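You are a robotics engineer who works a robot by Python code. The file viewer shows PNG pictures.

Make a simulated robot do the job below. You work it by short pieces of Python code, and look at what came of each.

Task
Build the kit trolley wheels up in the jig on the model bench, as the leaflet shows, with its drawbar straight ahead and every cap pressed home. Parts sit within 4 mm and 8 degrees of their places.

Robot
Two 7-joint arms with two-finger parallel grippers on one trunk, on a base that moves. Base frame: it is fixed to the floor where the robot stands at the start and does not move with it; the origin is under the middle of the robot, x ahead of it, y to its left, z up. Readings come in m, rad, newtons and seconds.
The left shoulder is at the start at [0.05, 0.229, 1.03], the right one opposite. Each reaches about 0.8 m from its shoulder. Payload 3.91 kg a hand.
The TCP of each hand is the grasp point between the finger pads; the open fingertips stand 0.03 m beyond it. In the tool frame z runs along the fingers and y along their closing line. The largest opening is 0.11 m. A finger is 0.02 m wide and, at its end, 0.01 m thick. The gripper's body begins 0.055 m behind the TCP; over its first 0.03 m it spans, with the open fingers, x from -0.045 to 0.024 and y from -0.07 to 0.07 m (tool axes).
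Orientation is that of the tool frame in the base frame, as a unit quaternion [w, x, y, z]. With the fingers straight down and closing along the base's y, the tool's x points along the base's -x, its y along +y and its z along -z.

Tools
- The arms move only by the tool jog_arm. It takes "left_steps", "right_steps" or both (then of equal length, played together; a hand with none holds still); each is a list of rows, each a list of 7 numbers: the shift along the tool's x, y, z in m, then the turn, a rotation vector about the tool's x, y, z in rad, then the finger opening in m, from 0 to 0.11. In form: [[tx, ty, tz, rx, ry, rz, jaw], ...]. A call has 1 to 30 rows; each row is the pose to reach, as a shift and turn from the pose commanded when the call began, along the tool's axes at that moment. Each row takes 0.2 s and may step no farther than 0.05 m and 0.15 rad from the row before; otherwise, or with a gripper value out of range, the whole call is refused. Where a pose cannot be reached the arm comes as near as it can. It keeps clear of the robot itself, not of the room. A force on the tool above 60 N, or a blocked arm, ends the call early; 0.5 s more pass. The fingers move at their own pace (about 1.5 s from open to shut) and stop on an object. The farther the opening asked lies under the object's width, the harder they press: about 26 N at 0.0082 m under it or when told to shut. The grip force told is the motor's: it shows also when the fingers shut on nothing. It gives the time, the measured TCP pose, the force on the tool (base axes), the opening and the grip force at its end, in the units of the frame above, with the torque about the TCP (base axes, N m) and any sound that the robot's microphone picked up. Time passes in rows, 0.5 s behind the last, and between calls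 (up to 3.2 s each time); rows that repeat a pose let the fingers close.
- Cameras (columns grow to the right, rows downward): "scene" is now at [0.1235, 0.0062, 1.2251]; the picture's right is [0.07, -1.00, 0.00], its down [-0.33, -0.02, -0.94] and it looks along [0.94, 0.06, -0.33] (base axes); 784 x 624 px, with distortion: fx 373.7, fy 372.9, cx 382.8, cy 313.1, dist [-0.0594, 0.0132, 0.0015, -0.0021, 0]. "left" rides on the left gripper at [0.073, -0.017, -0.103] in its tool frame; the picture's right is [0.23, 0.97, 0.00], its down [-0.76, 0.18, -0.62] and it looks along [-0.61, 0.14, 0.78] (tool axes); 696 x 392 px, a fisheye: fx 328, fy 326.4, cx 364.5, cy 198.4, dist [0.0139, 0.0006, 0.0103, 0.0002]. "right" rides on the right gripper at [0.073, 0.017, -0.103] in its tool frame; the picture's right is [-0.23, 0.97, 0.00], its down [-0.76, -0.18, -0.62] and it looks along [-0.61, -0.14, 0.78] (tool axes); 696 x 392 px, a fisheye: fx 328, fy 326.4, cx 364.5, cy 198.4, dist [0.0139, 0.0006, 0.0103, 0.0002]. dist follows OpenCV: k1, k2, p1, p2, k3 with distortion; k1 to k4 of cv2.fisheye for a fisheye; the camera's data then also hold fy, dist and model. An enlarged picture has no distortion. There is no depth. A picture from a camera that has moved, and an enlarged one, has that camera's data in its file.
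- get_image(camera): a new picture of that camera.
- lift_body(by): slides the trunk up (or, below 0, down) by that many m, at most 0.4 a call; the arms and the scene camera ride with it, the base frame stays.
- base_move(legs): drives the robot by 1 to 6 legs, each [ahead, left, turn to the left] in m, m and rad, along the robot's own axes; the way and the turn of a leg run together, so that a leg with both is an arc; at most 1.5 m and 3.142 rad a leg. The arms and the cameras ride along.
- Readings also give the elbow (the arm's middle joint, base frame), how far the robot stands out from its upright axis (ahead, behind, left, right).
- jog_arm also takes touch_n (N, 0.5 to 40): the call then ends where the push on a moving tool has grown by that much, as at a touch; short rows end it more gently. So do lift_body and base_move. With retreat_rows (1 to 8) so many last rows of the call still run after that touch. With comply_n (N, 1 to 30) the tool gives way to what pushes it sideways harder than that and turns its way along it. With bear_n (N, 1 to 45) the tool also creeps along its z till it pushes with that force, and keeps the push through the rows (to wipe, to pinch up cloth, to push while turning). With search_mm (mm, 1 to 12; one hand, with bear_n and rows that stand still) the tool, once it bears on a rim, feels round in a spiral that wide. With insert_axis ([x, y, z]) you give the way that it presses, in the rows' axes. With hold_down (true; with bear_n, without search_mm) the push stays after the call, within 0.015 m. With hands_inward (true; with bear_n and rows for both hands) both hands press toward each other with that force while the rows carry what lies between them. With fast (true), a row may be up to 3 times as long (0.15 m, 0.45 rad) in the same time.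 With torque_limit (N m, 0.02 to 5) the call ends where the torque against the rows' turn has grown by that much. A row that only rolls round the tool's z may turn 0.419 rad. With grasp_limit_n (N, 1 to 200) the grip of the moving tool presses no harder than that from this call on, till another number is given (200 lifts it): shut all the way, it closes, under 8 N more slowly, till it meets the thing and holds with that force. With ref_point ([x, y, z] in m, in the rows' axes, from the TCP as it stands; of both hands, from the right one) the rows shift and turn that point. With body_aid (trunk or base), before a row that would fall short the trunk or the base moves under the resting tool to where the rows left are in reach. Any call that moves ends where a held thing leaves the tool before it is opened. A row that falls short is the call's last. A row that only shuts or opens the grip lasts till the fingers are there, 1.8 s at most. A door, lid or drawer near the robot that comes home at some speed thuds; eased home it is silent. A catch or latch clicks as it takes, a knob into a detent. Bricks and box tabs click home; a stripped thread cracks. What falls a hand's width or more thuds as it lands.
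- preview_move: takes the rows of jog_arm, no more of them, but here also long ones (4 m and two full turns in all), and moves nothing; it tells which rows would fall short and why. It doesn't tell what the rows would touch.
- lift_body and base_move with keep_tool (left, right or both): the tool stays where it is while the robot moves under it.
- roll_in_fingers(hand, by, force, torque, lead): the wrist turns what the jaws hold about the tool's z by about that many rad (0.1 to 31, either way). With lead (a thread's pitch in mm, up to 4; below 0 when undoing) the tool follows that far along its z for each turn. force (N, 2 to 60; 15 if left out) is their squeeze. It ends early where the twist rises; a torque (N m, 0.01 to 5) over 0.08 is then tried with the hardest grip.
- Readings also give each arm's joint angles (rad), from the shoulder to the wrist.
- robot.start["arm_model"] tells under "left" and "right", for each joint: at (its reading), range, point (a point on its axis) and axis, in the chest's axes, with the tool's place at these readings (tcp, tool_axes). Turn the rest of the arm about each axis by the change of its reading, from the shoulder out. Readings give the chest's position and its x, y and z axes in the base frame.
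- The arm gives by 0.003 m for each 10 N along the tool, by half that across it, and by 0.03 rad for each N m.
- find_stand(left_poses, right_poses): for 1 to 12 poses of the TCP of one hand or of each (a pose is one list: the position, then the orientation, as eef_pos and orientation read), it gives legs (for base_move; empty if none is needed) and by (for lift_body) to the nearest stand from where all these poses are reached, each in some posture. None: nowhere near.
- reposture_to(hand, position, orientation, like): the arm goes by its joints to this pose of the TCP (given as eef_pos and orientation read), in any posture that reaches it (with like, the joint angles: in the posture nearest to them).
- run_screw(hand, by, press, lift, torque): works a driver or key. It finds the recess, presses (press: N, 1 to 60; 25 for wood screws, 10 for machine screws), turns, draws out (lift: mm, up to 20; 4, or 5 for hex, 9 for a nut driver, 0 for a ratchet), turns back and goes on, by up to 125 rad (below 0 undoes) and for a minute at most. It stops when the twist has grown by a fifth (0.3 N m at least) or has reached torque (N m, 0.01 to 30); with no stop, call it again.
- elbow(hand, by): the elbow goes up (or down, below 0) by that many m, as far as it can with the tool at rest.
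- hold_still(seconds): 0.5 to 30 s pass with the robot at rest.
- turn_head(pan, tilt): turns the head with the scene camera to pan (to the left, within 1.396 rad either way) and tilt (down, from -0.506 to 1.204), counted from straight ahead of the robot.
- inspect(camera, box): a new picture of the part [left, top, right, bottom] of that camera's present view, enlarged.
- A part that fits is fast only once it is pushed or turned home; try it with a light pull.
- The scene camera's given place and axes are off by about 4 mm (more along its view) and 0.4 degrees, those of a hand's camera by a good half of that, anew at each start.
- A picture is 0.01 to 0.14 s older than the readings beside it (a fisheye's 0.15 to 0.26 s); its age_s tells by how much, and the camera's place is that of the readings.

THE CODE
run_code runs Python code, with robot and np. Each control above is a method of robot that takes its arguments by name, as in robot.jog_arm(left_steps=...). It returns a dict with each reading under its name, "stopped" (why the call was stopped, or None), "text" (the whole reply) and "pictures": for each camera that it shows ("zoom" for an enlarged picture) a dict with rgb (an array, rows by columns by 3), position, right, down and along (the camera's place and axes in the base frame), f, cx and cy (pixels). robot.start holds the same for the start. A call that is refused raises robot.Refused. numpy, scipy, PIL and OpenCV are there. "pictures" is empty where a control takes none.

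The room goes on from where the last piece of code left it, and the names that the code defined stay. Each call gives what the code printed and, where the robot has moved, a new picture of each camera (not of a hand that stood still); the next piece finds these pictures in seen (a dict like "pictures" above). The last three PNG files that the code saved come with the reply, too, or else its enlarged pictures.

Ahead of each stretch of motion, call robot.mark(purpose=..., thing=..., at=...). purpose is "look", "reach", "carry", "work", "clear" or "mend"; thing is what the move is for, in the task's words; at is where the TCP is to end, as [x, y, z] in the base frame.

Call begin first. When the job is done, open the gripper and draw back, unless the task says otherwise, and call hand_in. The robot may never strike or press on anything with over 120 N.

Request:
begin()

```text
The code runs in /workdir/runs/start0.
time_s: 0.0
left_eef_pos: [0.4821, 0.2197, 1.1657]
left_orientation: [0.0, -0.001, 1.0, 0.0]
left_force: [-0.3, -0.4, 0.2]
left_ft_torque: [0.02, -0.03, -0.02]
left_width: 0.1099
left_grasp_force: 0.0
left_joint angles: [2.332, 0.51, -1.792, 1.096, 2.101, -2.011, 0.632]
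left_elbow: [0.2558, 0.3611, 1.2171]
right_eef_pos: [0.4147, -0.1589, 1.0969]
right_orientation: [0.001, 0.0, 1.0, -0.001]
right_force: [-0.3, 0.3, -0.5]
right_ft_torque: [0.03, 0.01, 0.01]
right_width: 0.1099
right_grasp_force: 0.1
right_joint angles: [2.032, 0.621, -1.36, 1.613, -1.138, 2.011, -2.012]
right_elbow: [0.2853, -0.393, 1.1509]
trunk travel left (down, up): [-0.25, 0.253]
robot x, y, heading: [0.0014, -0.0011, -0.001]
stands out: [0.53, 0.295, 0.431, 0.461]
chest position: [-0.0006, -0.0007, 1.0296]
chest axes: [[1.0, 0.0, 0.0], [0.0, 1.0, 0.0], [0.0, 0.0, 1.0]]
head pan, tilt: [0.066, 0.333]
at 0 s; pictures: scene, right, left
```

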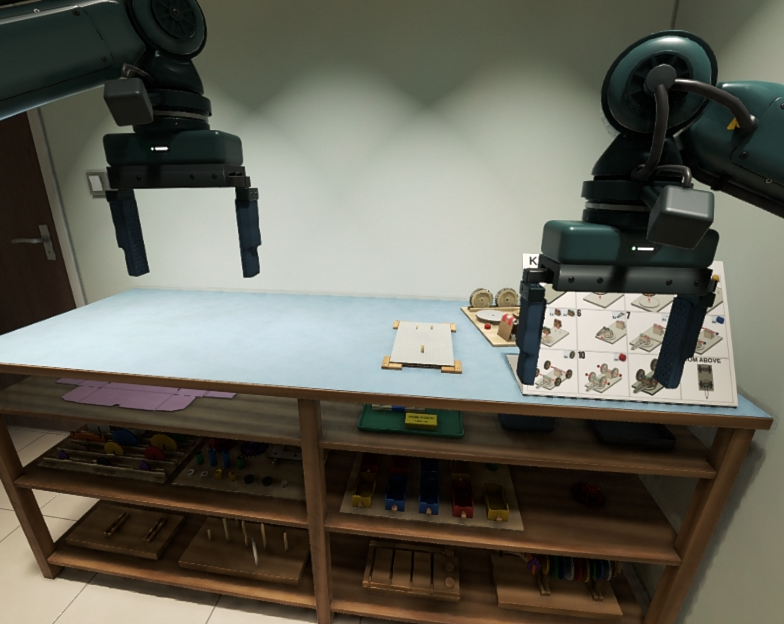

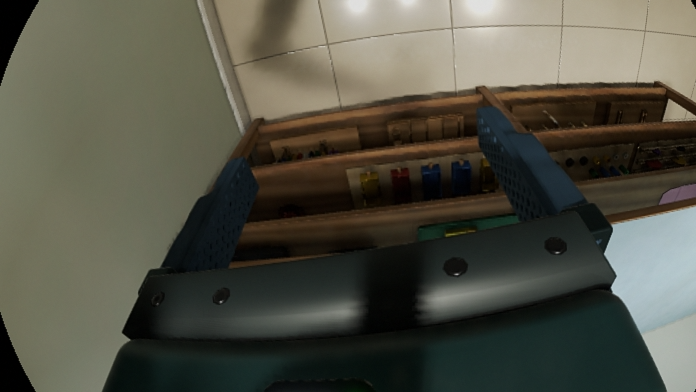

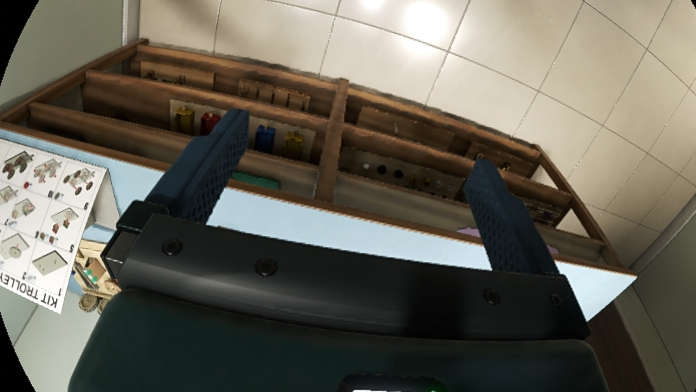

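```python
from PIL import Image
print(robot.start.keys())
print({k:v for k,v in robot.start['pictures']['scene'].items() if k!='rgb'})
print(robot.start['arm_model'])
r=robot.inspect(camera='scene',box=[370,240,570,400])
print(r['text'])
Image.fromarray(r['pictures']['zoom']['rgb']).save('a.png')
r=robot.inspect(camera='scene',box=[500,240,760,420])
Image.fromarray(r['pictures']['zoom']['rgb']).save('b.png')
r=robot.inspect(camera='left',box=[0,130,140,330])
Image.fromarray(r['pictures']['zoom']['rgb']).save('c.png')
```

```text
dict_keys(['stopped', 'text', 'time_s', 'left_eef_pos', 'left_orientation', 'left_force', 'left_ft_torque', 'left_width', 'left_grasp_force', 'left_joint angles', 'left_elbow', 'right_eef_pos', 'right_orientation', 'right_force', 'right_ft_torque', 'right_width', 'right_grasp_force', 'right_joint angles', 'right_elbow', 'trunk travel left (down, up)', 'robot x, y, heading', 'stands out', 'chest position', 'chest axes', 'head pan, tilt', 'pictures', 'arm_model'])
{'position': array([0.1235, 0.0062, 1.2251]), 'right': array([ 0.0659, -0.9978,  0.    ]), 'down': array([-0.3262, -0.0215, -0.945 ]), 'along': array([ 0.943 ,  0.0622, -0.3269]), 'f': 373.7, 'cx': 382.8, 'cy': 313.1, 'fy': 372.9, 'dist': array([-0.0594,  0.0132,  0.0015, -0.0021,  0.    ]), 'model': 'radial', 'age_s': 0.105}
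{'left': {'at': [2.33228, 0.51033, -1.79315, 1.09519, 2.1012, -2.0101, 0.63129], 'range': [[-1.15192, 2.96706], [-0.40143, 2.56563], [-2.56563, 2.56563], [0.03491, 2.51327], [-2.86234, 2.86234], [-2.00713, 2.00713], [-3.00197, 3.00197]], 'point': [[0.05, 0.1646, 0.0], [0.05, 0.229, 0.0], [0.1087, 0.2744, 0.056], [0.2558, 0.3634, 0.19], [0.3326, 0.3287, 0.2401], [0.4818, 0.2199, 0.3269], [0.4818, 0.2199, 0.2719]], 'axis': [[0.0, -1.0, 0.0], [-0.69, 0.0, 0.7239], [-0.6316, -0.4884, -0.6021], [0.595, 0.1925, -0.7804], [-0.7311, 0.5331, -0.4259], [-0.5891, -0.8081, -0.0003], [-0.0007, 0.0002, 1.0]], 'slides': [False, False, False, False, False, False, False], 'tcp': [0.4819, 0.2199, 0.1369], 'tool_axes': [[-1.0, -0.0013, -0.0007], [-0.0013, 1.0, -0.0002], [0.0007, -0.0002, -1.0]]}, 'right': {'at': [2.03139, 0.62221, -1.35979, 1.61251, -1.13795, 2.00992, -2.01167], 'range': [[-1.15192, 2.96706], [-0.40143, 2.56563], [-2.56563, 2.56563], [0.03491, 2.51327], [-2.86234, 2.86234], [-2.00713, 2.00713], [-3.00197, 3.00197]], 'point': [[0.05, -0.1646, 0.0], [0.05, -0.229, 0.0], [0.1177, -0.2832, 0.0336], [0.284, -0.3938, 0.1208], [0.336, -0.3262, 0.1692], [0.4149, -0.1593, 0.256], [0.4149, -0.1593, 0.201]], 'axis': [[0.0, -1.0, 0.0], [0.4444, 0.0, -0.8958], [0.728, -0.5828, 0.3611], [-0.5439, -0.1702, 0.8217], [0.3867, 0.8182, 0.4254], [-0.9042, 0.4271, 0.0004], [-0.0003, 0.0004, -1.0]], 'slides': [False, False, False, False, False, False, False], 'tcp': [0.4149, -0.1592, 0.066], 'tool_axes': [[-1.0, 0.0005, 0.0003], [0.0005, 1.0, 0.0004], [-0.0003, 0.0004, -1.0]]}}
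3.84 times; it has an f, cx and cy of its own
at 0 s; pictures: a.png, b.png, c.png
```

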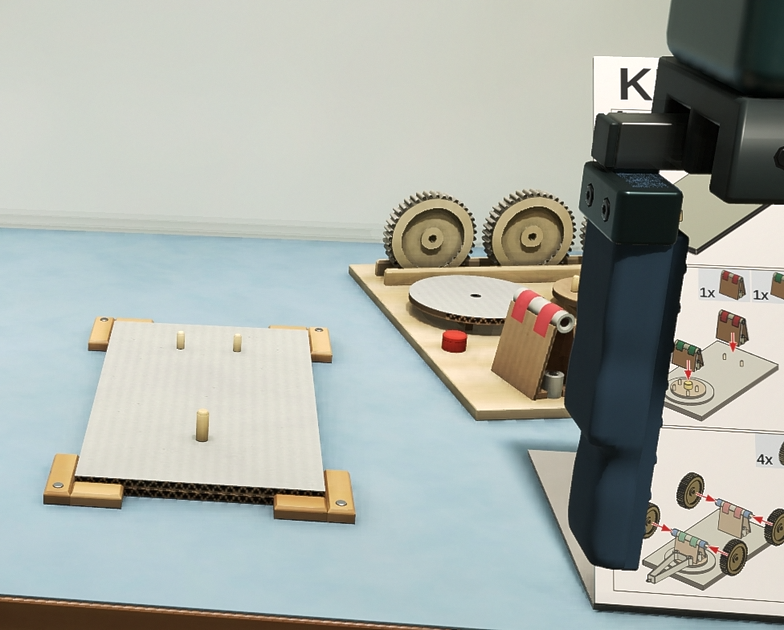

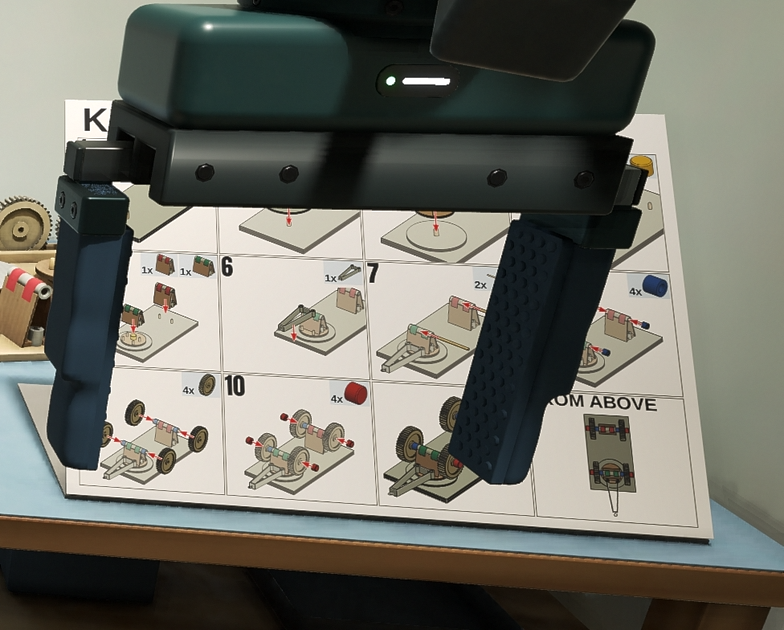

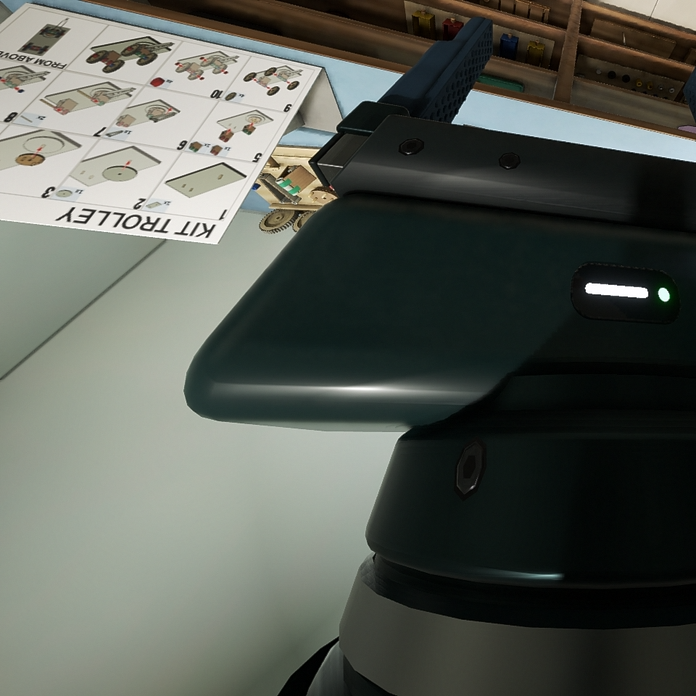

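```python
import cv2, time
from scipy.spatial.transform import Rotation as Rot
np.set_printoptions(precision=4,suppress=True,linewidth=160)
def ray(p,u,v):
    fx=p['f']; fy=p.get('fy',fx)
    K=np.array([[fx,0,p['cx']],[0,fy,p['cy']],[0,0,1.]])
    pt=np.array([[[u,v]]],float)
    m=p.get('model')
    if m=='radial': x,y=cv2.undistortPoints(pt,K,np.array(p['dist']))[0,0]
    elif m is not None and 'fish' in m: x,y=cv2.fisheye.undistortPoints(pt,K,np.array(p['dist']))[0,0]
    else: x,y=(u-p['cx'])/fx,(v-p['cy'])/fy
    d=np.array(p['along'])+x*np.array(p['right'])+y*np.array(p['down'])
    return np.array(p['position']),d/np.linalg.norm(d)
def onz(p,u,v,z):
    o,d=ray(p,u,v); return o+d*(z-o[2])/d[2]
def proj(p,X):
    X=np.atleast_2d(X)-np.array(p['position'])
    c=np.stack([X@np.array(p['right']),X@np.array(p['down']),X@np.array(p['along'])],1)
    fx=p['f']; fy=p.get('fy',fx)
    K=np.array([[fx,0,p['cx']],[0,fy,p['cy']],[0,0,1.]]); m=p.get('model')
    if m=='radial': return cv2.projectPoints(c,np.zeros(3),np.zeros(3),K,np.array(p['dist']))[0][:,0]
    if m is not None and 'fish' in m: return cv2.fisheye.projectPoints(c[None],np.zeros(3),np.zeros(3),K,np.array(p['dist']))[0][0]
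    return np.stack([c[:,0]/c[:,2]*fx+p['cx'],c[:,1]/c[:,2]*fy+p['cy']],1)
def tri(obs):
    A=np.zeros((3,3));b=np.zeros(3);rs=[]
    for p,u,v in obs:
        o,d=ray(p,u,v);M=np.eye(3)-np.outer(d,d);A+=M;b+=M@o;rs.append((o,M))
    X=np.linalg.solve(A,b)
    return X,[float(np.linalg.norm(M@(X-o))) for o,M in rs]
Z={}
def zoom(cam,box,name,rot=0):
    r=robot.inspect(camera=cam,box=[int(b) for b in box]); p=r['pictures']['zoom']; Z[name]=p
    im=Image.fromarray(p['rgb'])
    if rot: im=im.rotate(rot,expand=True)
    im.save(name+'.png'); return p
S0=robot.start['pictures']
print({k:v for k,v in S0['left'].items() if k!='rgb'})
zoom('left',[0,140,115,320],'l0',180)
zoom('left',[0,215,90,315],'l1',180)
zoom('left',[60,230,140,310],'l2',180)
print({k:v for k,v in Z['l0'].items() if k!='rgb'})
```

```text
{'position': array([0.41  , 0.2022, 1.2709]), 'right': array([-0.2298,  0.9732, -0.0011]), 'down': array([0.7609, 0.1804, 0.6233]), 'along': array([ 0.6069,  0.1424, -0.782 ]), 'f': 328.0, 'cx': 364.5, 'cy': 198.4, 'fy': 326.4, 'dist': array([0.0139, 0.0006, 0.0103, 0.0002]), 'model': 'fisheye', 'age_s': 0.207}
{'position': array([0.41  , 0.2022, 1.2709]), 'right': array([-0.2298,  0.9732, -0.0011]), 'down': array([0.7609, 0.1804, 0.6233]), 'along': array([ 0.6069,  0.1424, -0.782 ]), 'f': 284.4, 'cx': 609.7, 'cy': 86.0, 'age_s': 0.207}
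at 0 s; pictures: l0.png, l1.png, l2.png
```

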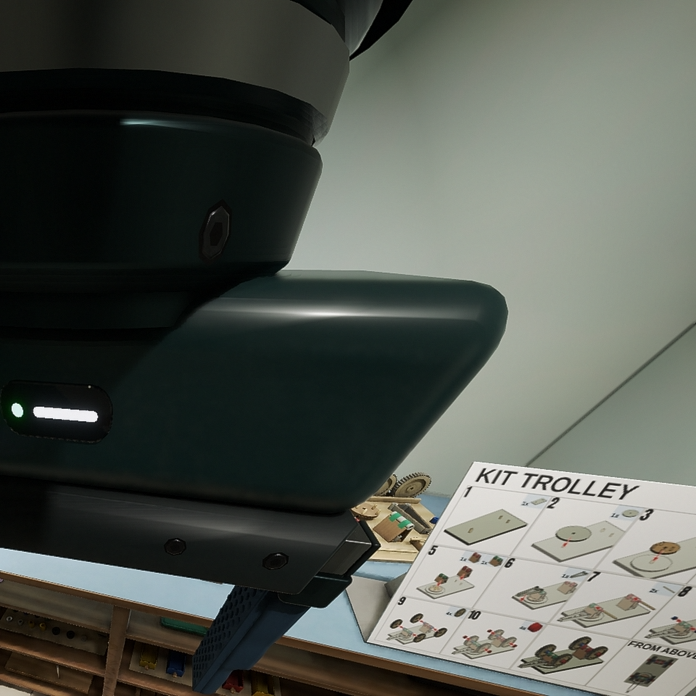

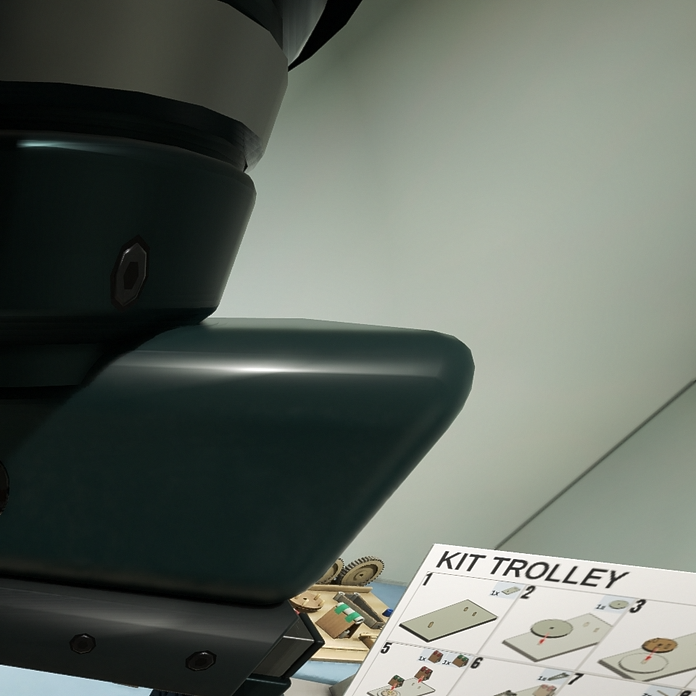

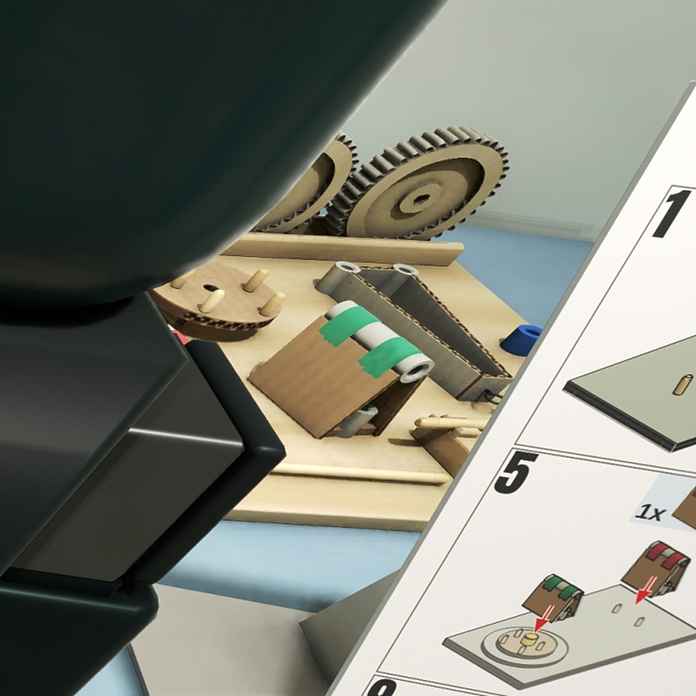

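```python
zoom('left',[10,200,90,280],'l0',180)
zoom('left',[30,150,105,225],'l1',180)
zoom('left',[0,150,55,230],'l2',180)
```

```text
at 0 s; pictures: l0.png, l1.png, l2.png
```

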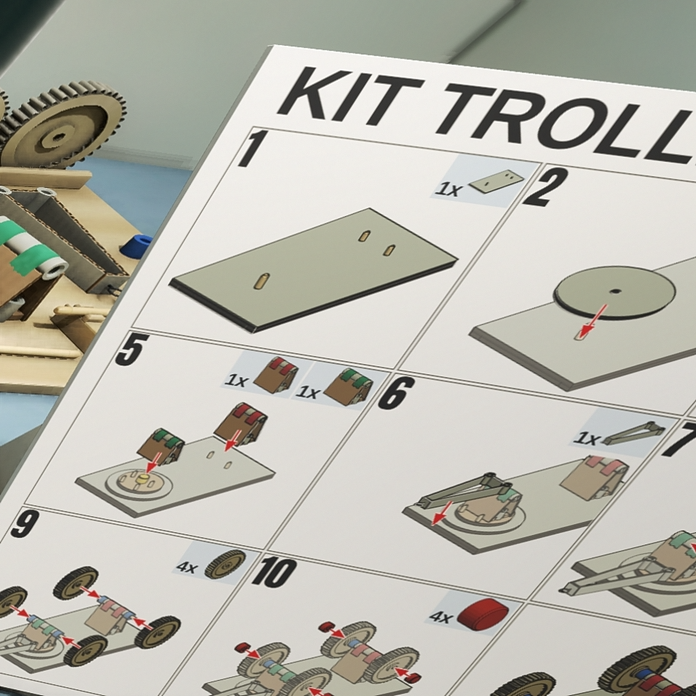

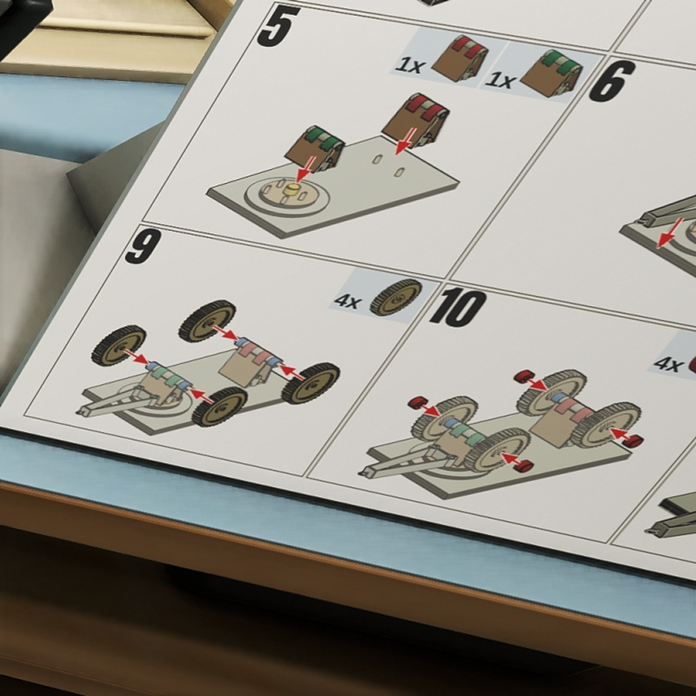

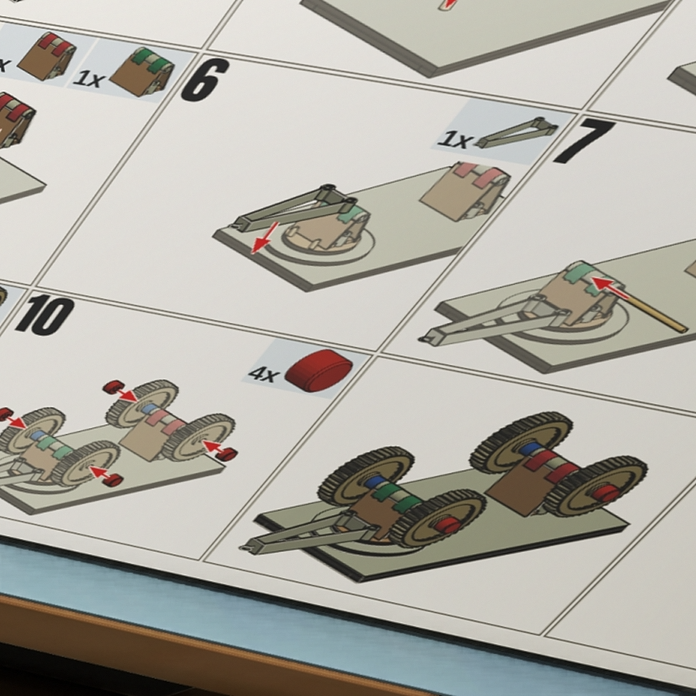

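```python
zoom('scene',[470,240,620,410],'a')
zoom('left',[70,130,140,200],'l1')
zoom('left',[30,240,110,320],'l2')
```

```text
at 0 s; pictures: a.png, l1.png, l2.png
```

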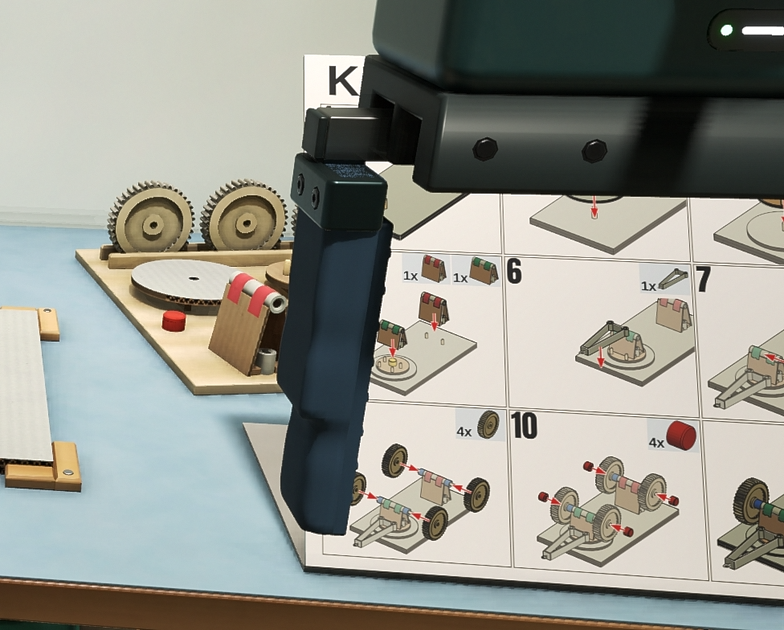

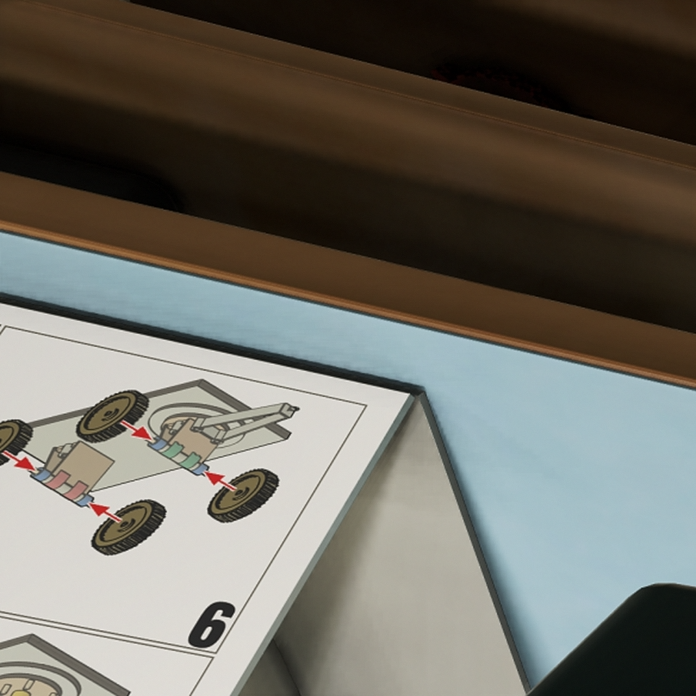

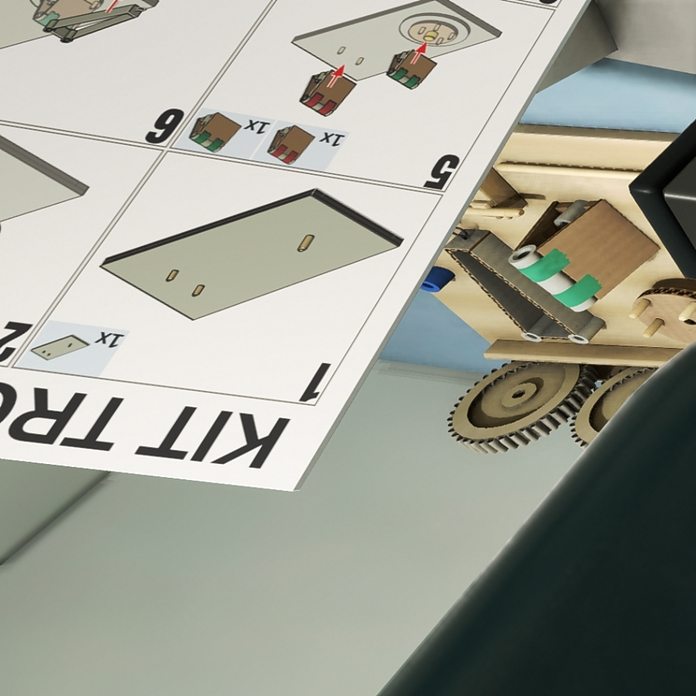

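```python
print(tri([(Z['a'],305,56),(Z['l2'],295,490)]))
print(tri([(Z['a'],306,567),(Z['l1'],411,393)]))
sc=S0['scene']
for zb in (0.83,0.85):
  print(zb)
  for n,(u,v) in dict(fl=(0,364),fr=(771,417),fm=(400,394),bl=(135,289),bm=(460,302),jigFL=(382,367),jigFR=(461,373),jigBL=(393,327),jigBR=(455,331),trayFL=(493,346),trayBL=(461,307),lfR=(738,406)).items():
    print(n,onz(sc,u,v,zb))
```

```text
(array([ 0.9542, -0.2487,  1.0823]), [0.00021019222323168037, 0.00021019222323186506])
(array([ 0.804 , -0.239 ,  0.8203]), [0.0012761071692347374, 0.0012761071692346626])
0.83
fl [0.8325 0.9746 0.83  ]
fr [ 0.7246 -0.6788  0.83  ]
fm [0.773  0.0146 0.83  ]
bl [1.5018 1.1134 0.83  ]
bm [ 1.4022 -0.1845  0.83  ]
jigFL [0.8869 0.0583 0.83  ]
jigFR [ 0.8689 -0.1184  0.83  ]
jigBL [1.1411 0.0435 0.83  ]
jigBR [ 1.121  -0.1342  0.83  ]
trayFL [ 1.0217 -0.2209  0.83  ]
trayBL [ 1.3447 -0.1805  0.83  ]
lfR [ 0.7599 -0.6456  0.83  ]
0.85
fl [0.7966 0.9255 0.85  ]
fr [ 0.6942 -0.6442  0.85  ]
fm [0.7401 0.0142 0.85  ]
bl [1.432  1.0573 0.85  ]
bm [ 1.3375 -0.1748  0.85  ]
jigFL [0.8482 0.0557 0.85  ]
jigFR [ 0.8312 -0.1121  0.85  ]
jigBL [1.0896 0.0416 0.85  ]
jigBR [ 1.0706 -0.1271  0.85  ]
trayFL [ 0.9762 -0.2094  0.85  ]
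trayBL [ 1.2828 -0.171   0.85  ]
lfR [ 0.7277 -0.6126  0.85  ]
at 0 s; pictures: none, as the robot has not moved
```

```python
def q2R(q): return Rot.from_quat([q[1],q[2],q[3],q[0]]).as_matrix()
def R2q(R):
    x,y,z,w=Rot.from_matrix(R).as_quat(); return [float(w),float(x),float(y),float(z)]
Rdown=np.diag([-1.,1,-1])
def Rz(a): return Rot.from_rotvec([0,0,a]).as_matrix()
def Ry(a): return Rot.from_rotvec([0,a,0]).as_matrix()
def Rx(a): return Rot.from_rotvec([a,0,0]).as_matrix()
for P,R in [([1.0,-0.05,0.87],Rdown),([1.12,-0.05,0.87],Rdown),([1.2,-0.3,0.87],Rdown),([1.33,-0.3,0.89],Rdown),([1.33,-0.3,0.89],Ry(-0.7)@Rdown),([1.33,-0.5,0.89],Ry(-0.7)@Rdown)]:
    r=robot.find_stand(right_poses=[list(P)+R2q(R)])
    print(P,r['text'])
zb=0.815
for n,(u,v) in dict(fl=(0,364),fr=(771,417),fm=(400,394),bl=(135,289),bm=(460,302),jigFL=(382,367),jigFR=(461,373),jigBL=(393,327),jigBR=(455,331),trayFL=(493,346),trayBL=(461,307),lfR=(738,406)).items():
    print(n,onz(sc,u,v,zb))
```

```text
[1.0, -0.05, 0.87] legs: [[0.45, 0.0, 0.0], [0.0, 0.0, 0.262]]
by: 0.0
[1.12, -0.05, 0.87] legs: [[0.45, 0.0, 0.0], [0.0, 0.0, 1.047]]
by: 0.0
[1.2, -0.3, 0.87] legs: [[0.45, -0.225, 0.0], [0.0, 0.0, 1.047]]
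by: 0.0
[1.33, -0.3, 0.89] legs: None
by: None
[1.33, -0.3, 0.89] legs: [[0.45, -0.225, 0.0], [0.0, 0.0, 1.047]]
by: 0.0
[1.33, -0.5, 0.89] legs: [[0.45, -0.375, 0.0], [0.0, 0.0, 1.047]]
by: 0.0
fl [0.8594 1.0113 0.815 ]
fr [ 0.7474 -0.7049  0.815 ]
fm [0.7977 0.015  0.815 ]
bl [1.5541 1.1554 0.815 ]
bm [ 1.4508 -0.1917  0.815 ]
jigFL [0.9159 0.0603 0.815 ]
jigFR [ 0.8972 -0.1231  0.815 ]
jigBL [1.1797 0.0449 0.815 ]
jigBR [ 1.1589 -0.1395  0.815 ]
trayFL [ 1.0558 -0.2296  0.815 ]
trayBL [ 1.391  -0.1875  0.815 ]
lfR [ 0.7841 -0.6703  0.815 ]
at 0 s; pictures: scene
```

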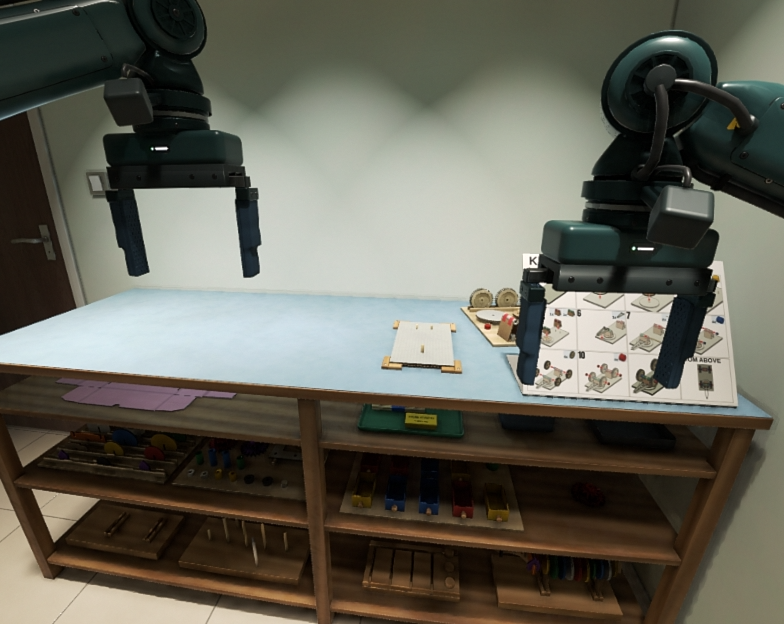

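```python
AM=robot.start['arm_model']
def fk(hand,q,full=False):
    m=AM[hand]; R=np.eye(3); t=np.zeros(3); pts=[];axs=[]
    for i in range(7):
        p=R@np.array(m['point'][i])+t; a=R@np.array(m['axis'][i]); a/=np.linalg.norm(a)
        pts.append(p);axs.append(a)
        th=q[i]-m['at'][i]; K=np.array([[0,-a[2],a[1]],[a[2],0,-a[0]],[-a[1],a[0],0]])
        Ri=np.eye(3)+np.sin(th)*K+(1-np.cos(th))*K@K
        R=Ri@R; t=Ri@(t-p)+p
    P=R@np.array(m['tcp'])+t; Rt=R@np.array(m['tool_axes']).T
    return (P,Rt,np.array(pts),np.array(axs)) if full else (P,Rt)
def ik(hand,P,R,q0,it=80,lim=0.03):
    m=AM[hand]; lo=np.array(m['range'])[:,0]+lim; hi=np.array(m['range'])[:,1]-lim
    q=np.clip(np.array(q0,float),lo,hi)
    for k in range(it):
        p,r,pts,axs=fk(hand,q,True)
        e=np.r_[P-p,0.3*Rot.from_matrix(R@r.T).as_rotvec()]
        if np.linalg.norm(e)<2e-4: break
        J=np.vstack([np.cross(axs,p-pts).T,0.3*axs.T])
        free=np.ones(7,bool)
        for _ in range(3):
            Jf=J*free
            dq=Jf.T@np.linalg.solve(Jf@Jf.T+2e-4*np.eye(6),e)
            bad=((q<=lo+1e-6)&(dq<0))|((q>=hi-1e-6)&(dq>0))
            if not bad.any(): break
            free&=~bad
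        s=np.abs(dq).max(); 
        if s>0.3: dq*=0.3/s
        q=np.clip(q+dq,lo,hi)
    return q,float(np.linalg.norm(e))
def to_chest(stand,P,R):
    x,y,h,z=stand; Rc=Rz(h); return Rc.T@(np.array(P)-[x,y,z]),Rc.T@R
def from_chest(stand,p):
    x,y,h,z=stand; return np.array(p)@Rz(h).T+[x,y,z]
for h in ('left','right'):
    P,R,pts,axs=fk(h,AM[h]['at'],True)
    print(np.linalg.norm(pts[3]-pts[1]),np.linalg.norm(pts[5]-pts[3]),np.linalg.norm(P-pts[5]))
    for q4 in (0.035,0.2,0.4,0.6,0.8):
        q=list(AM[h]['at']);q[3]=q4; P,R,pts,axs=fk(h,q,True); print(q4,np.linalg.norm(pts[5]-pts[1]))
    P,R,pts,axs=fk(h,np.zeros(7),True);print(P,R,pts,axs,sep='\n')
r=robot.preview_move(right_steps=[[0,0,-0.05,0,0,0,0.11]]);print(r['text'])
```

```text
0.31067185260335384 0.30068232405646994 0.19000002631578766
0.035 0.6106536583010834
0.2 0.6109879968836686
0.4 0.6058245847061048
0.6 0.5946096541028134
0.8 0.5774553585433947
[ 0.0499  0.2289 -0.8   ]
[[-1.      0.0002  0.0001]
 [ 0.0002  1.     -0.0002]
 [-0.0001 -0.0002 -1.    ]]
[[ 0.05    0.1646  0.    ]
 [ 0.05    0.229   0.    ]
 [ 0.05    0.229  -0.093 ]
 [ 0.07    0.2289 -0.31  ]
 [ 0.05    0.2289 -0.406 ]
 [ 0.05    0.2289 -0.61  ]
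 [ 0.0499  0.2289 -0.665 ]]
[[ 0.     -1.      0.    ]
 [ 1.      0.     -0.0001]
 [ 0.      0.0001  1.    ]
 [-0.0001 -1.      0.0001]
 [-0.0001  0.0001  1.    ]
 [-0.0002 -1.      0.0002]
 [-0.0001  0.0002  1.    ]]
0.31065685249161973 0.3006727456887305 0.19000002631578766
0.035 0.6106275016015584
0.2 0.6109645909635473
0.4 0.6058047230526403
0.6 0.5945935333290572
0.8 0.5774431377475764
[ 0.05   -0.2289 -0.8   ]
[[-1.      0.0001 -0.0001]
 [ 0.0001  1.     -0.    ]
 [ 0.0001 -0.     -1.    ]]
[[ 0.05   -0.1646  0.    ]
 [ 0.05   -0.229   0.    ]
 [ 0.05   -0.229  -0.093 ]
 [ 0.07   -0.229  -0.31  ]
 [ 0.05   -0.229  -0.406 ]
 [ 0.0499 -0.229  -0.61  ]
 [ 0.05   -0.229  -0.665 ]]
[[ 0.     -1.      0.    ]
 [-1.      0.      0.0001]
 [-0.0001  0.0001 -1.    ]
 [-0.     -1.     -0.    ]
 [-0.0001  0.     -1.    ]
 [ 0.     -1.     -0.    ]
 [-0.0001 -0.     -1.    ]]
every row is in reach
at 0 s; pictures: scene
```

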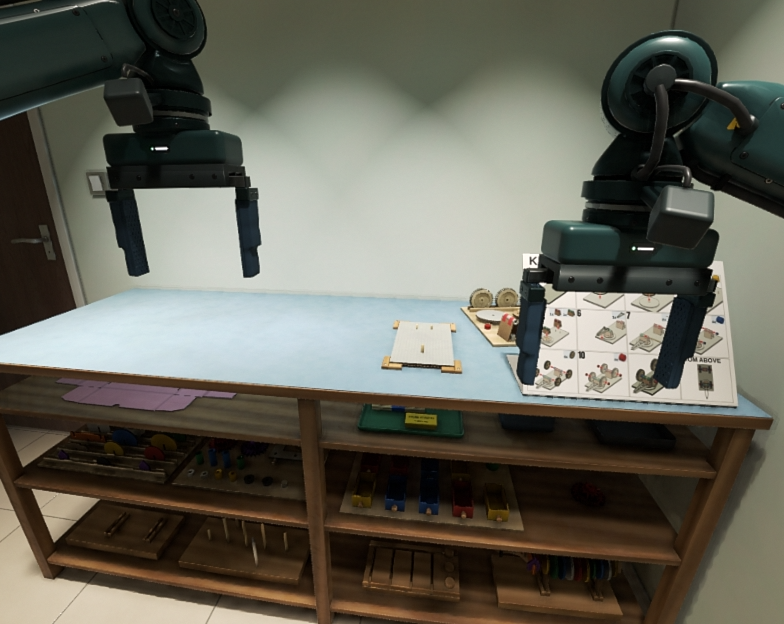

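```python
zoom('scene',[452,272,542,352],'a')
zoom('scene',[372,305,472,385],'b')
zoom('left',[72,235,122,295],'l2',180)
```

```text
at 0 s; pictures: a.png, b.png, l2.png
```

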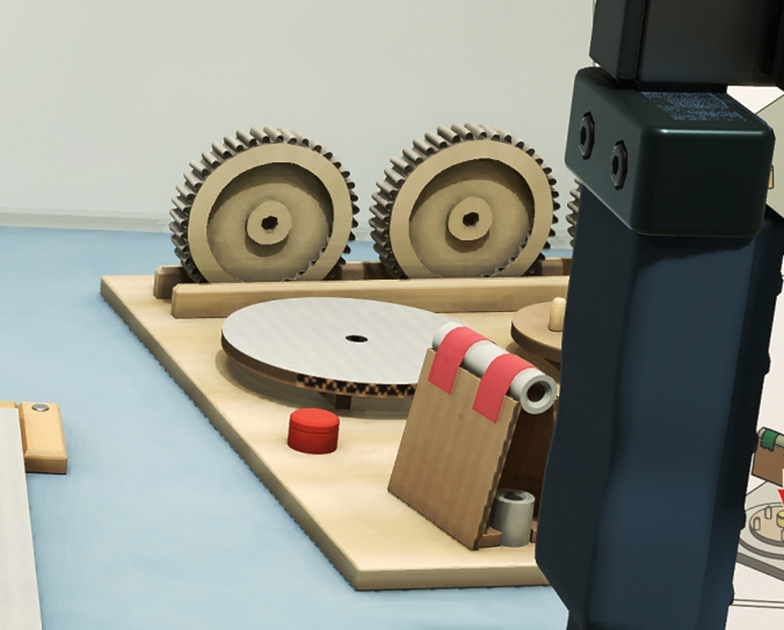

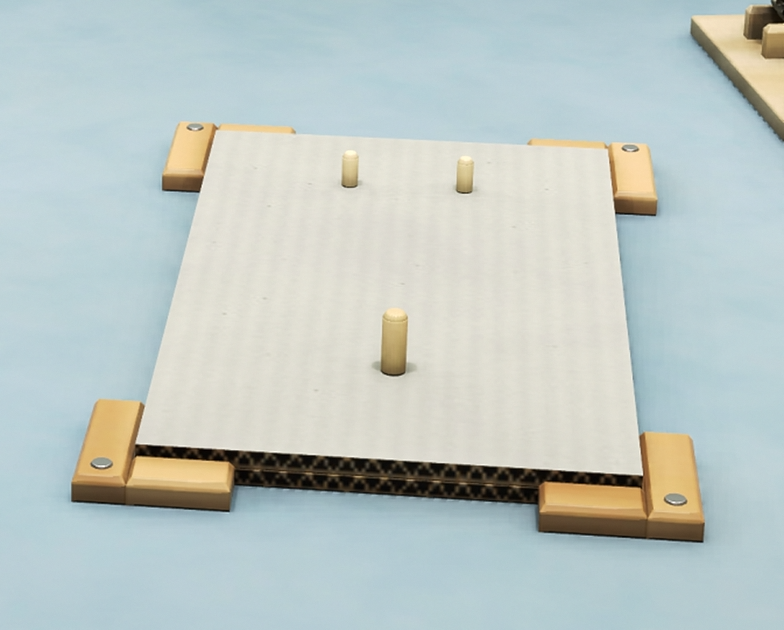

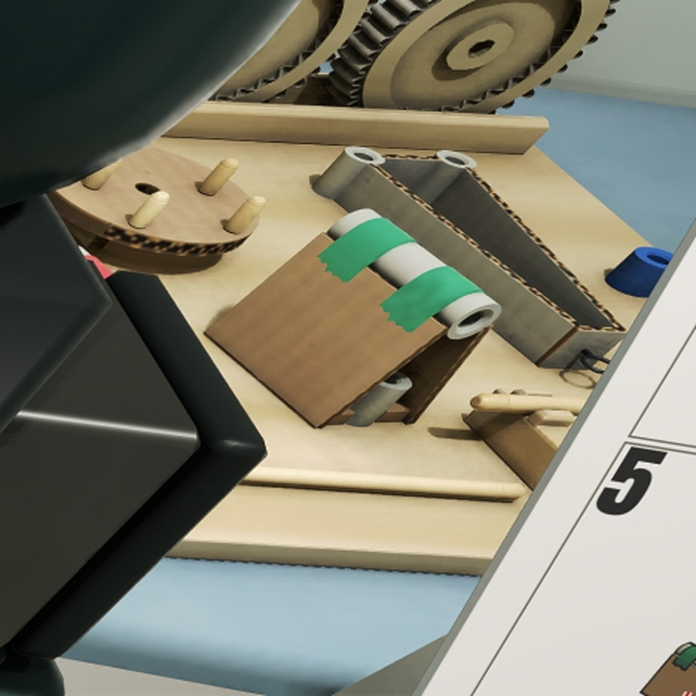

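```python
a=Z['a'];b=Z['b'];l=Z['l2']
zt=0.825
for n,u,v,z in [('trayFL',358,572,zt),('trayBL',101,277,zt),('rail',175,318,zt),('disc',356,338,0.848),('cap',313,448,zt),('redFL',477,548,zt),('redBL',388,490,zt)]:
    print(n,onz(a,u,v,z))
def onx(p,u,v,x):
    o,d=ray(p,u,v); return o+d*(x-o[0])/d[0]
for u,v in [(269,222),(470,218),(269,126),(170,222),(357,222)]: print(onx(a,u,v,1.335))
for n,u,v in [('FL',136,444),('FR',641,474),('BL',216,131),('BR',608,149),('pin',394,371),('p1',350,185),('p2',465,190)]:
    print(n,onz(b,u,v,0.829))
for n,u,v,z in [('tt',147,189,0.848),('railR',527,152,zt),('gFL',318,427,zt),('gBL',206,331,zt),('gFR',410,421,zt),('db1',335,193,zt),('db tip',540,366,zt),('blue',635,285,zt),('axleR',523,492,0.828),('axleL',245,474,0.828),('axle2',473,401,0.845),('front',490,560,zt)]:
    print(n,onz(l,695-u,695-v,z))
print(ray(l,695-483,695-48), onx(l,695-483,695-48,1.32))
```

```text
trayFL [ 1.0407 -0.2257  0.825 ]
trayBL [ 1.3592 -0.1809  0.825 ]
rail [ 1.3047 -0.205   0.825 ]
disc [ 1.217 -0.26   0.848]
cap [ 1.1558 -0.2334  0.825 ]
redFL [ 1.0641 -0.2711  0.825 ]
redBL [ 1.1155 -0.2522  0.825 ]
[ 1.335  -0.2469  0.8592]
[ 1.335  -0.3314  0.8627]
[ 1.335  -0.2433  0.9018]
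[ 1.335  -0.2049  0.8584]
[ 1.335  -0.2841  0.86  ]
FL [0.917  0.0427 0.829 ]
FR [ 0.9072 -0.1073  0.829 ]
BL [1.1902 0.0249 0.829 ]
BR [ 1.1803 -0.1257  0.829 ]
pin [ 0.9741 -0.0369  0.829 ]
p1 [ 1.1359 -0.0262  0.829 ]
p2 [ 1.1336 -0.0685  0.829 ]
tt [ 1.2433 -0.3612  0.848 ]
railR [ 1.3545 -0.5526  0.825 ]
gFL [ 1.1357 -0.396   0.825 ]
gBL [ 1.1892 -0.3789  0.825 ]
gFR [ 1.147  -0.4291  0.825 ]
db1 [ 1.3028 -0.4638  0.825 ]
db tip [ 1.1938 -0.4892  0.825 ]
blue [ 1.2591 -0.5484  0.825 ]
axleR [ 1.1078 -0.4453  0.828 ]
axleL [ 1.0965 -0.3571  0.828 ]
axle2 [ 1.1312 -0.4265  0.845 ]
front [ 1.0708 -0.4226  0.825 ]
(array([0.41  , 0.2022, 1.2709]), array([ 0.7562, -0.5673, -0.3261])) [ 1.32   -0.4805  0.8784]
at 0 s; pictures: none, as the robot has not moved
```

```python
ST=dict(robot.start)
def upd(r):
    for k,v in r.items():
        if k not in('pictures',): ST[k]=v
    return r
def stand():
    x,y,h=ST['robot x, y, heading']; return (x,y,h,ST['chest position'][2])
def leg_to(x,y,h):
    x0,y0,h0=ST['robot x, y, heading']; th=h-h0
    d=Rz(-h0)[:2,:2]@np.array([x-x0,y-y0])
    if abs(th)>1e-4:
        V=np.array([[np.sin(th),-(1-np.cos(th))],[1-np.cos(th),np.sin(th)]])/th; d=np.linalg.solve(V,d)
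    return [float(d[0]),float(d[1]),float(th)]
robot.mark(purpose='reach',thing='kit parts on the tray',at=[0.84,-0.08,1.28])
r=upd(robot.lift_body(by=0.18))
r=upd(robot.base_move(legs=[leg_to(0.40,-0.05,0.3)]))
r=upd(robot.turn_head(pan=-0.55,tilt=0.8))
print(r['text'])
```

```text
time_s: 6.8
left_eef_pos: [0.7963, 0.307, 1.3473]
left_orientation: [0.0, -0.149, 0.989, 0.0]
left_force: [0.0, 0.0, 0.7]
left_ft_torque: [0.0, 0.02, -0.01]
left_width: 0.1099
left_grasp_force: 0.0
left_joint angles: [2.33, 0.511, -1.789, 1.098, 2.1, -2.011, 0.634]
left_elbow: [0.5379, 0.3763, 1.3994]
right_eef_pos: [0.8421, -0.0761, 1.2771]
right_orientation: [0.0, -0.148, 0.989, 0.0]
right_force: [0.2, -0.3, -0.3]
right_ft_torque: [0.02, -0.01, 0.02]
right_width: 0.1099
right_grasp_force: 0.2
right_joint angles: [2.028, 0.621, -1.354, 1.613, -1.14, 2.012, -2.011]
right_elbow: [0.7859, -0.339, 1.3297]
trunk travel left (down, up): [-0.43, 0.073]
robot x, y, heading: [0.3975, -0.0428, 0.296]
stands out: [0.529, 0.295, 0.432, 0.461]
chest position: [0.3994, -0.0441, 1.2102]
chest axes: [[0.9563, 0.2923, 0.0], [-0.2923, 0.9563, 0.0], [0.0, 0.0, 1.0]]
head pan, tilt: [-0.548, 0.799]
at 7 s; pictures: scene, right, left
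```

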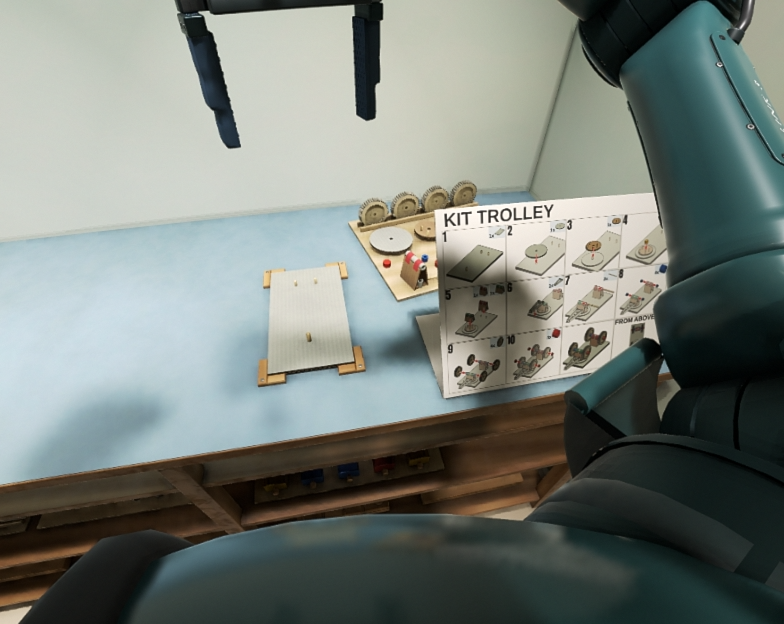

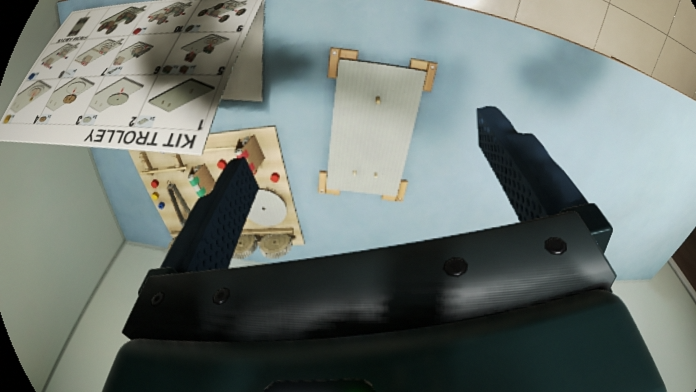

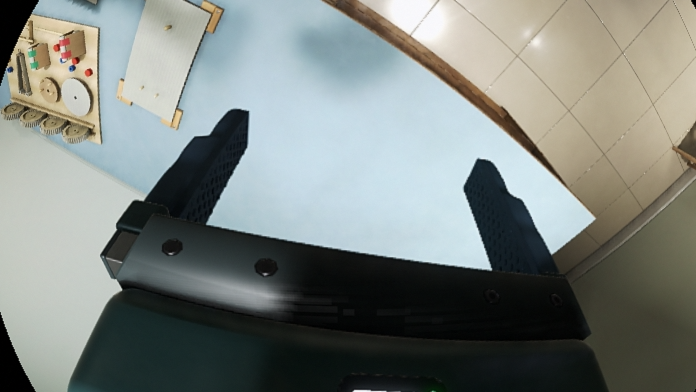

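```python
S1=dict(seen)
zoom('scene',[500,205,600,285],'a')
zoom('scene',[570,200,680,290],'b')
zoom('scene',[555,260,670,350],'c')
```

```text
at 7 s; pictures: a.png, b.png, c.png
```

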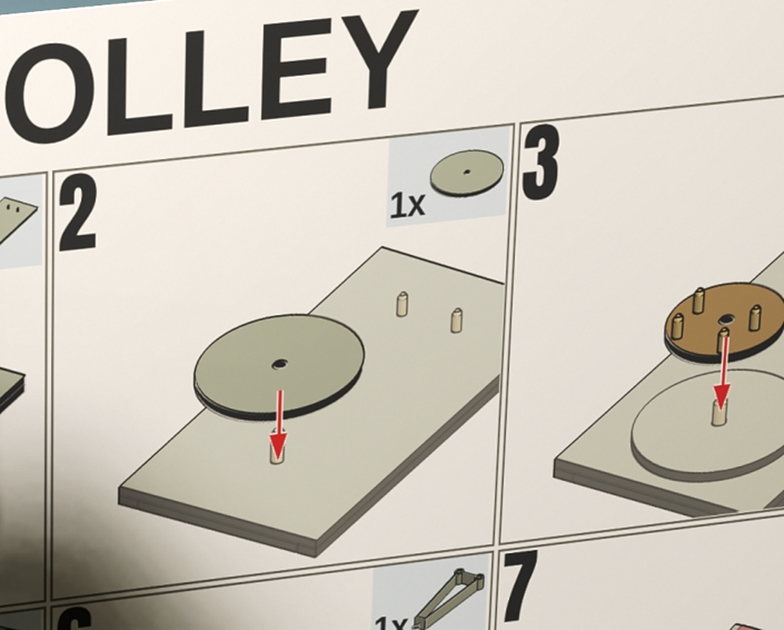

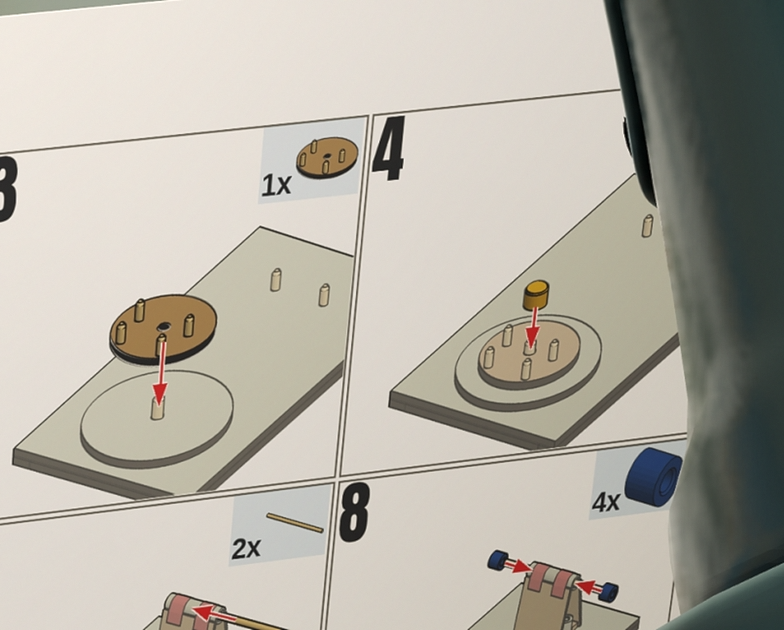

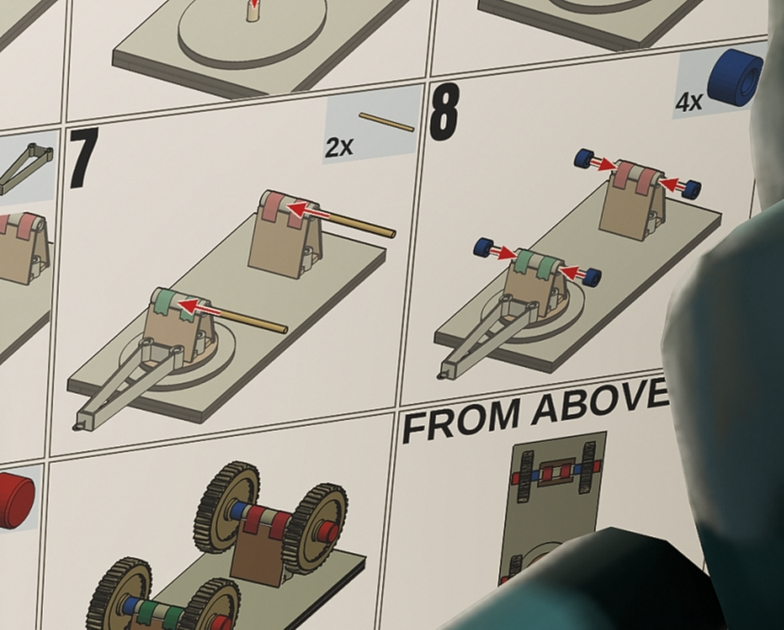

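```python
zoom('scene',[340,170,490,305],'t1s')
zoom('left',[0,15,115,150],'t1l',180)
zoom('right',[125,115,310,270],'t1r',180)
```

```text
at 7 s; pictures: t1s.png, t1l.png, t1r.png
```

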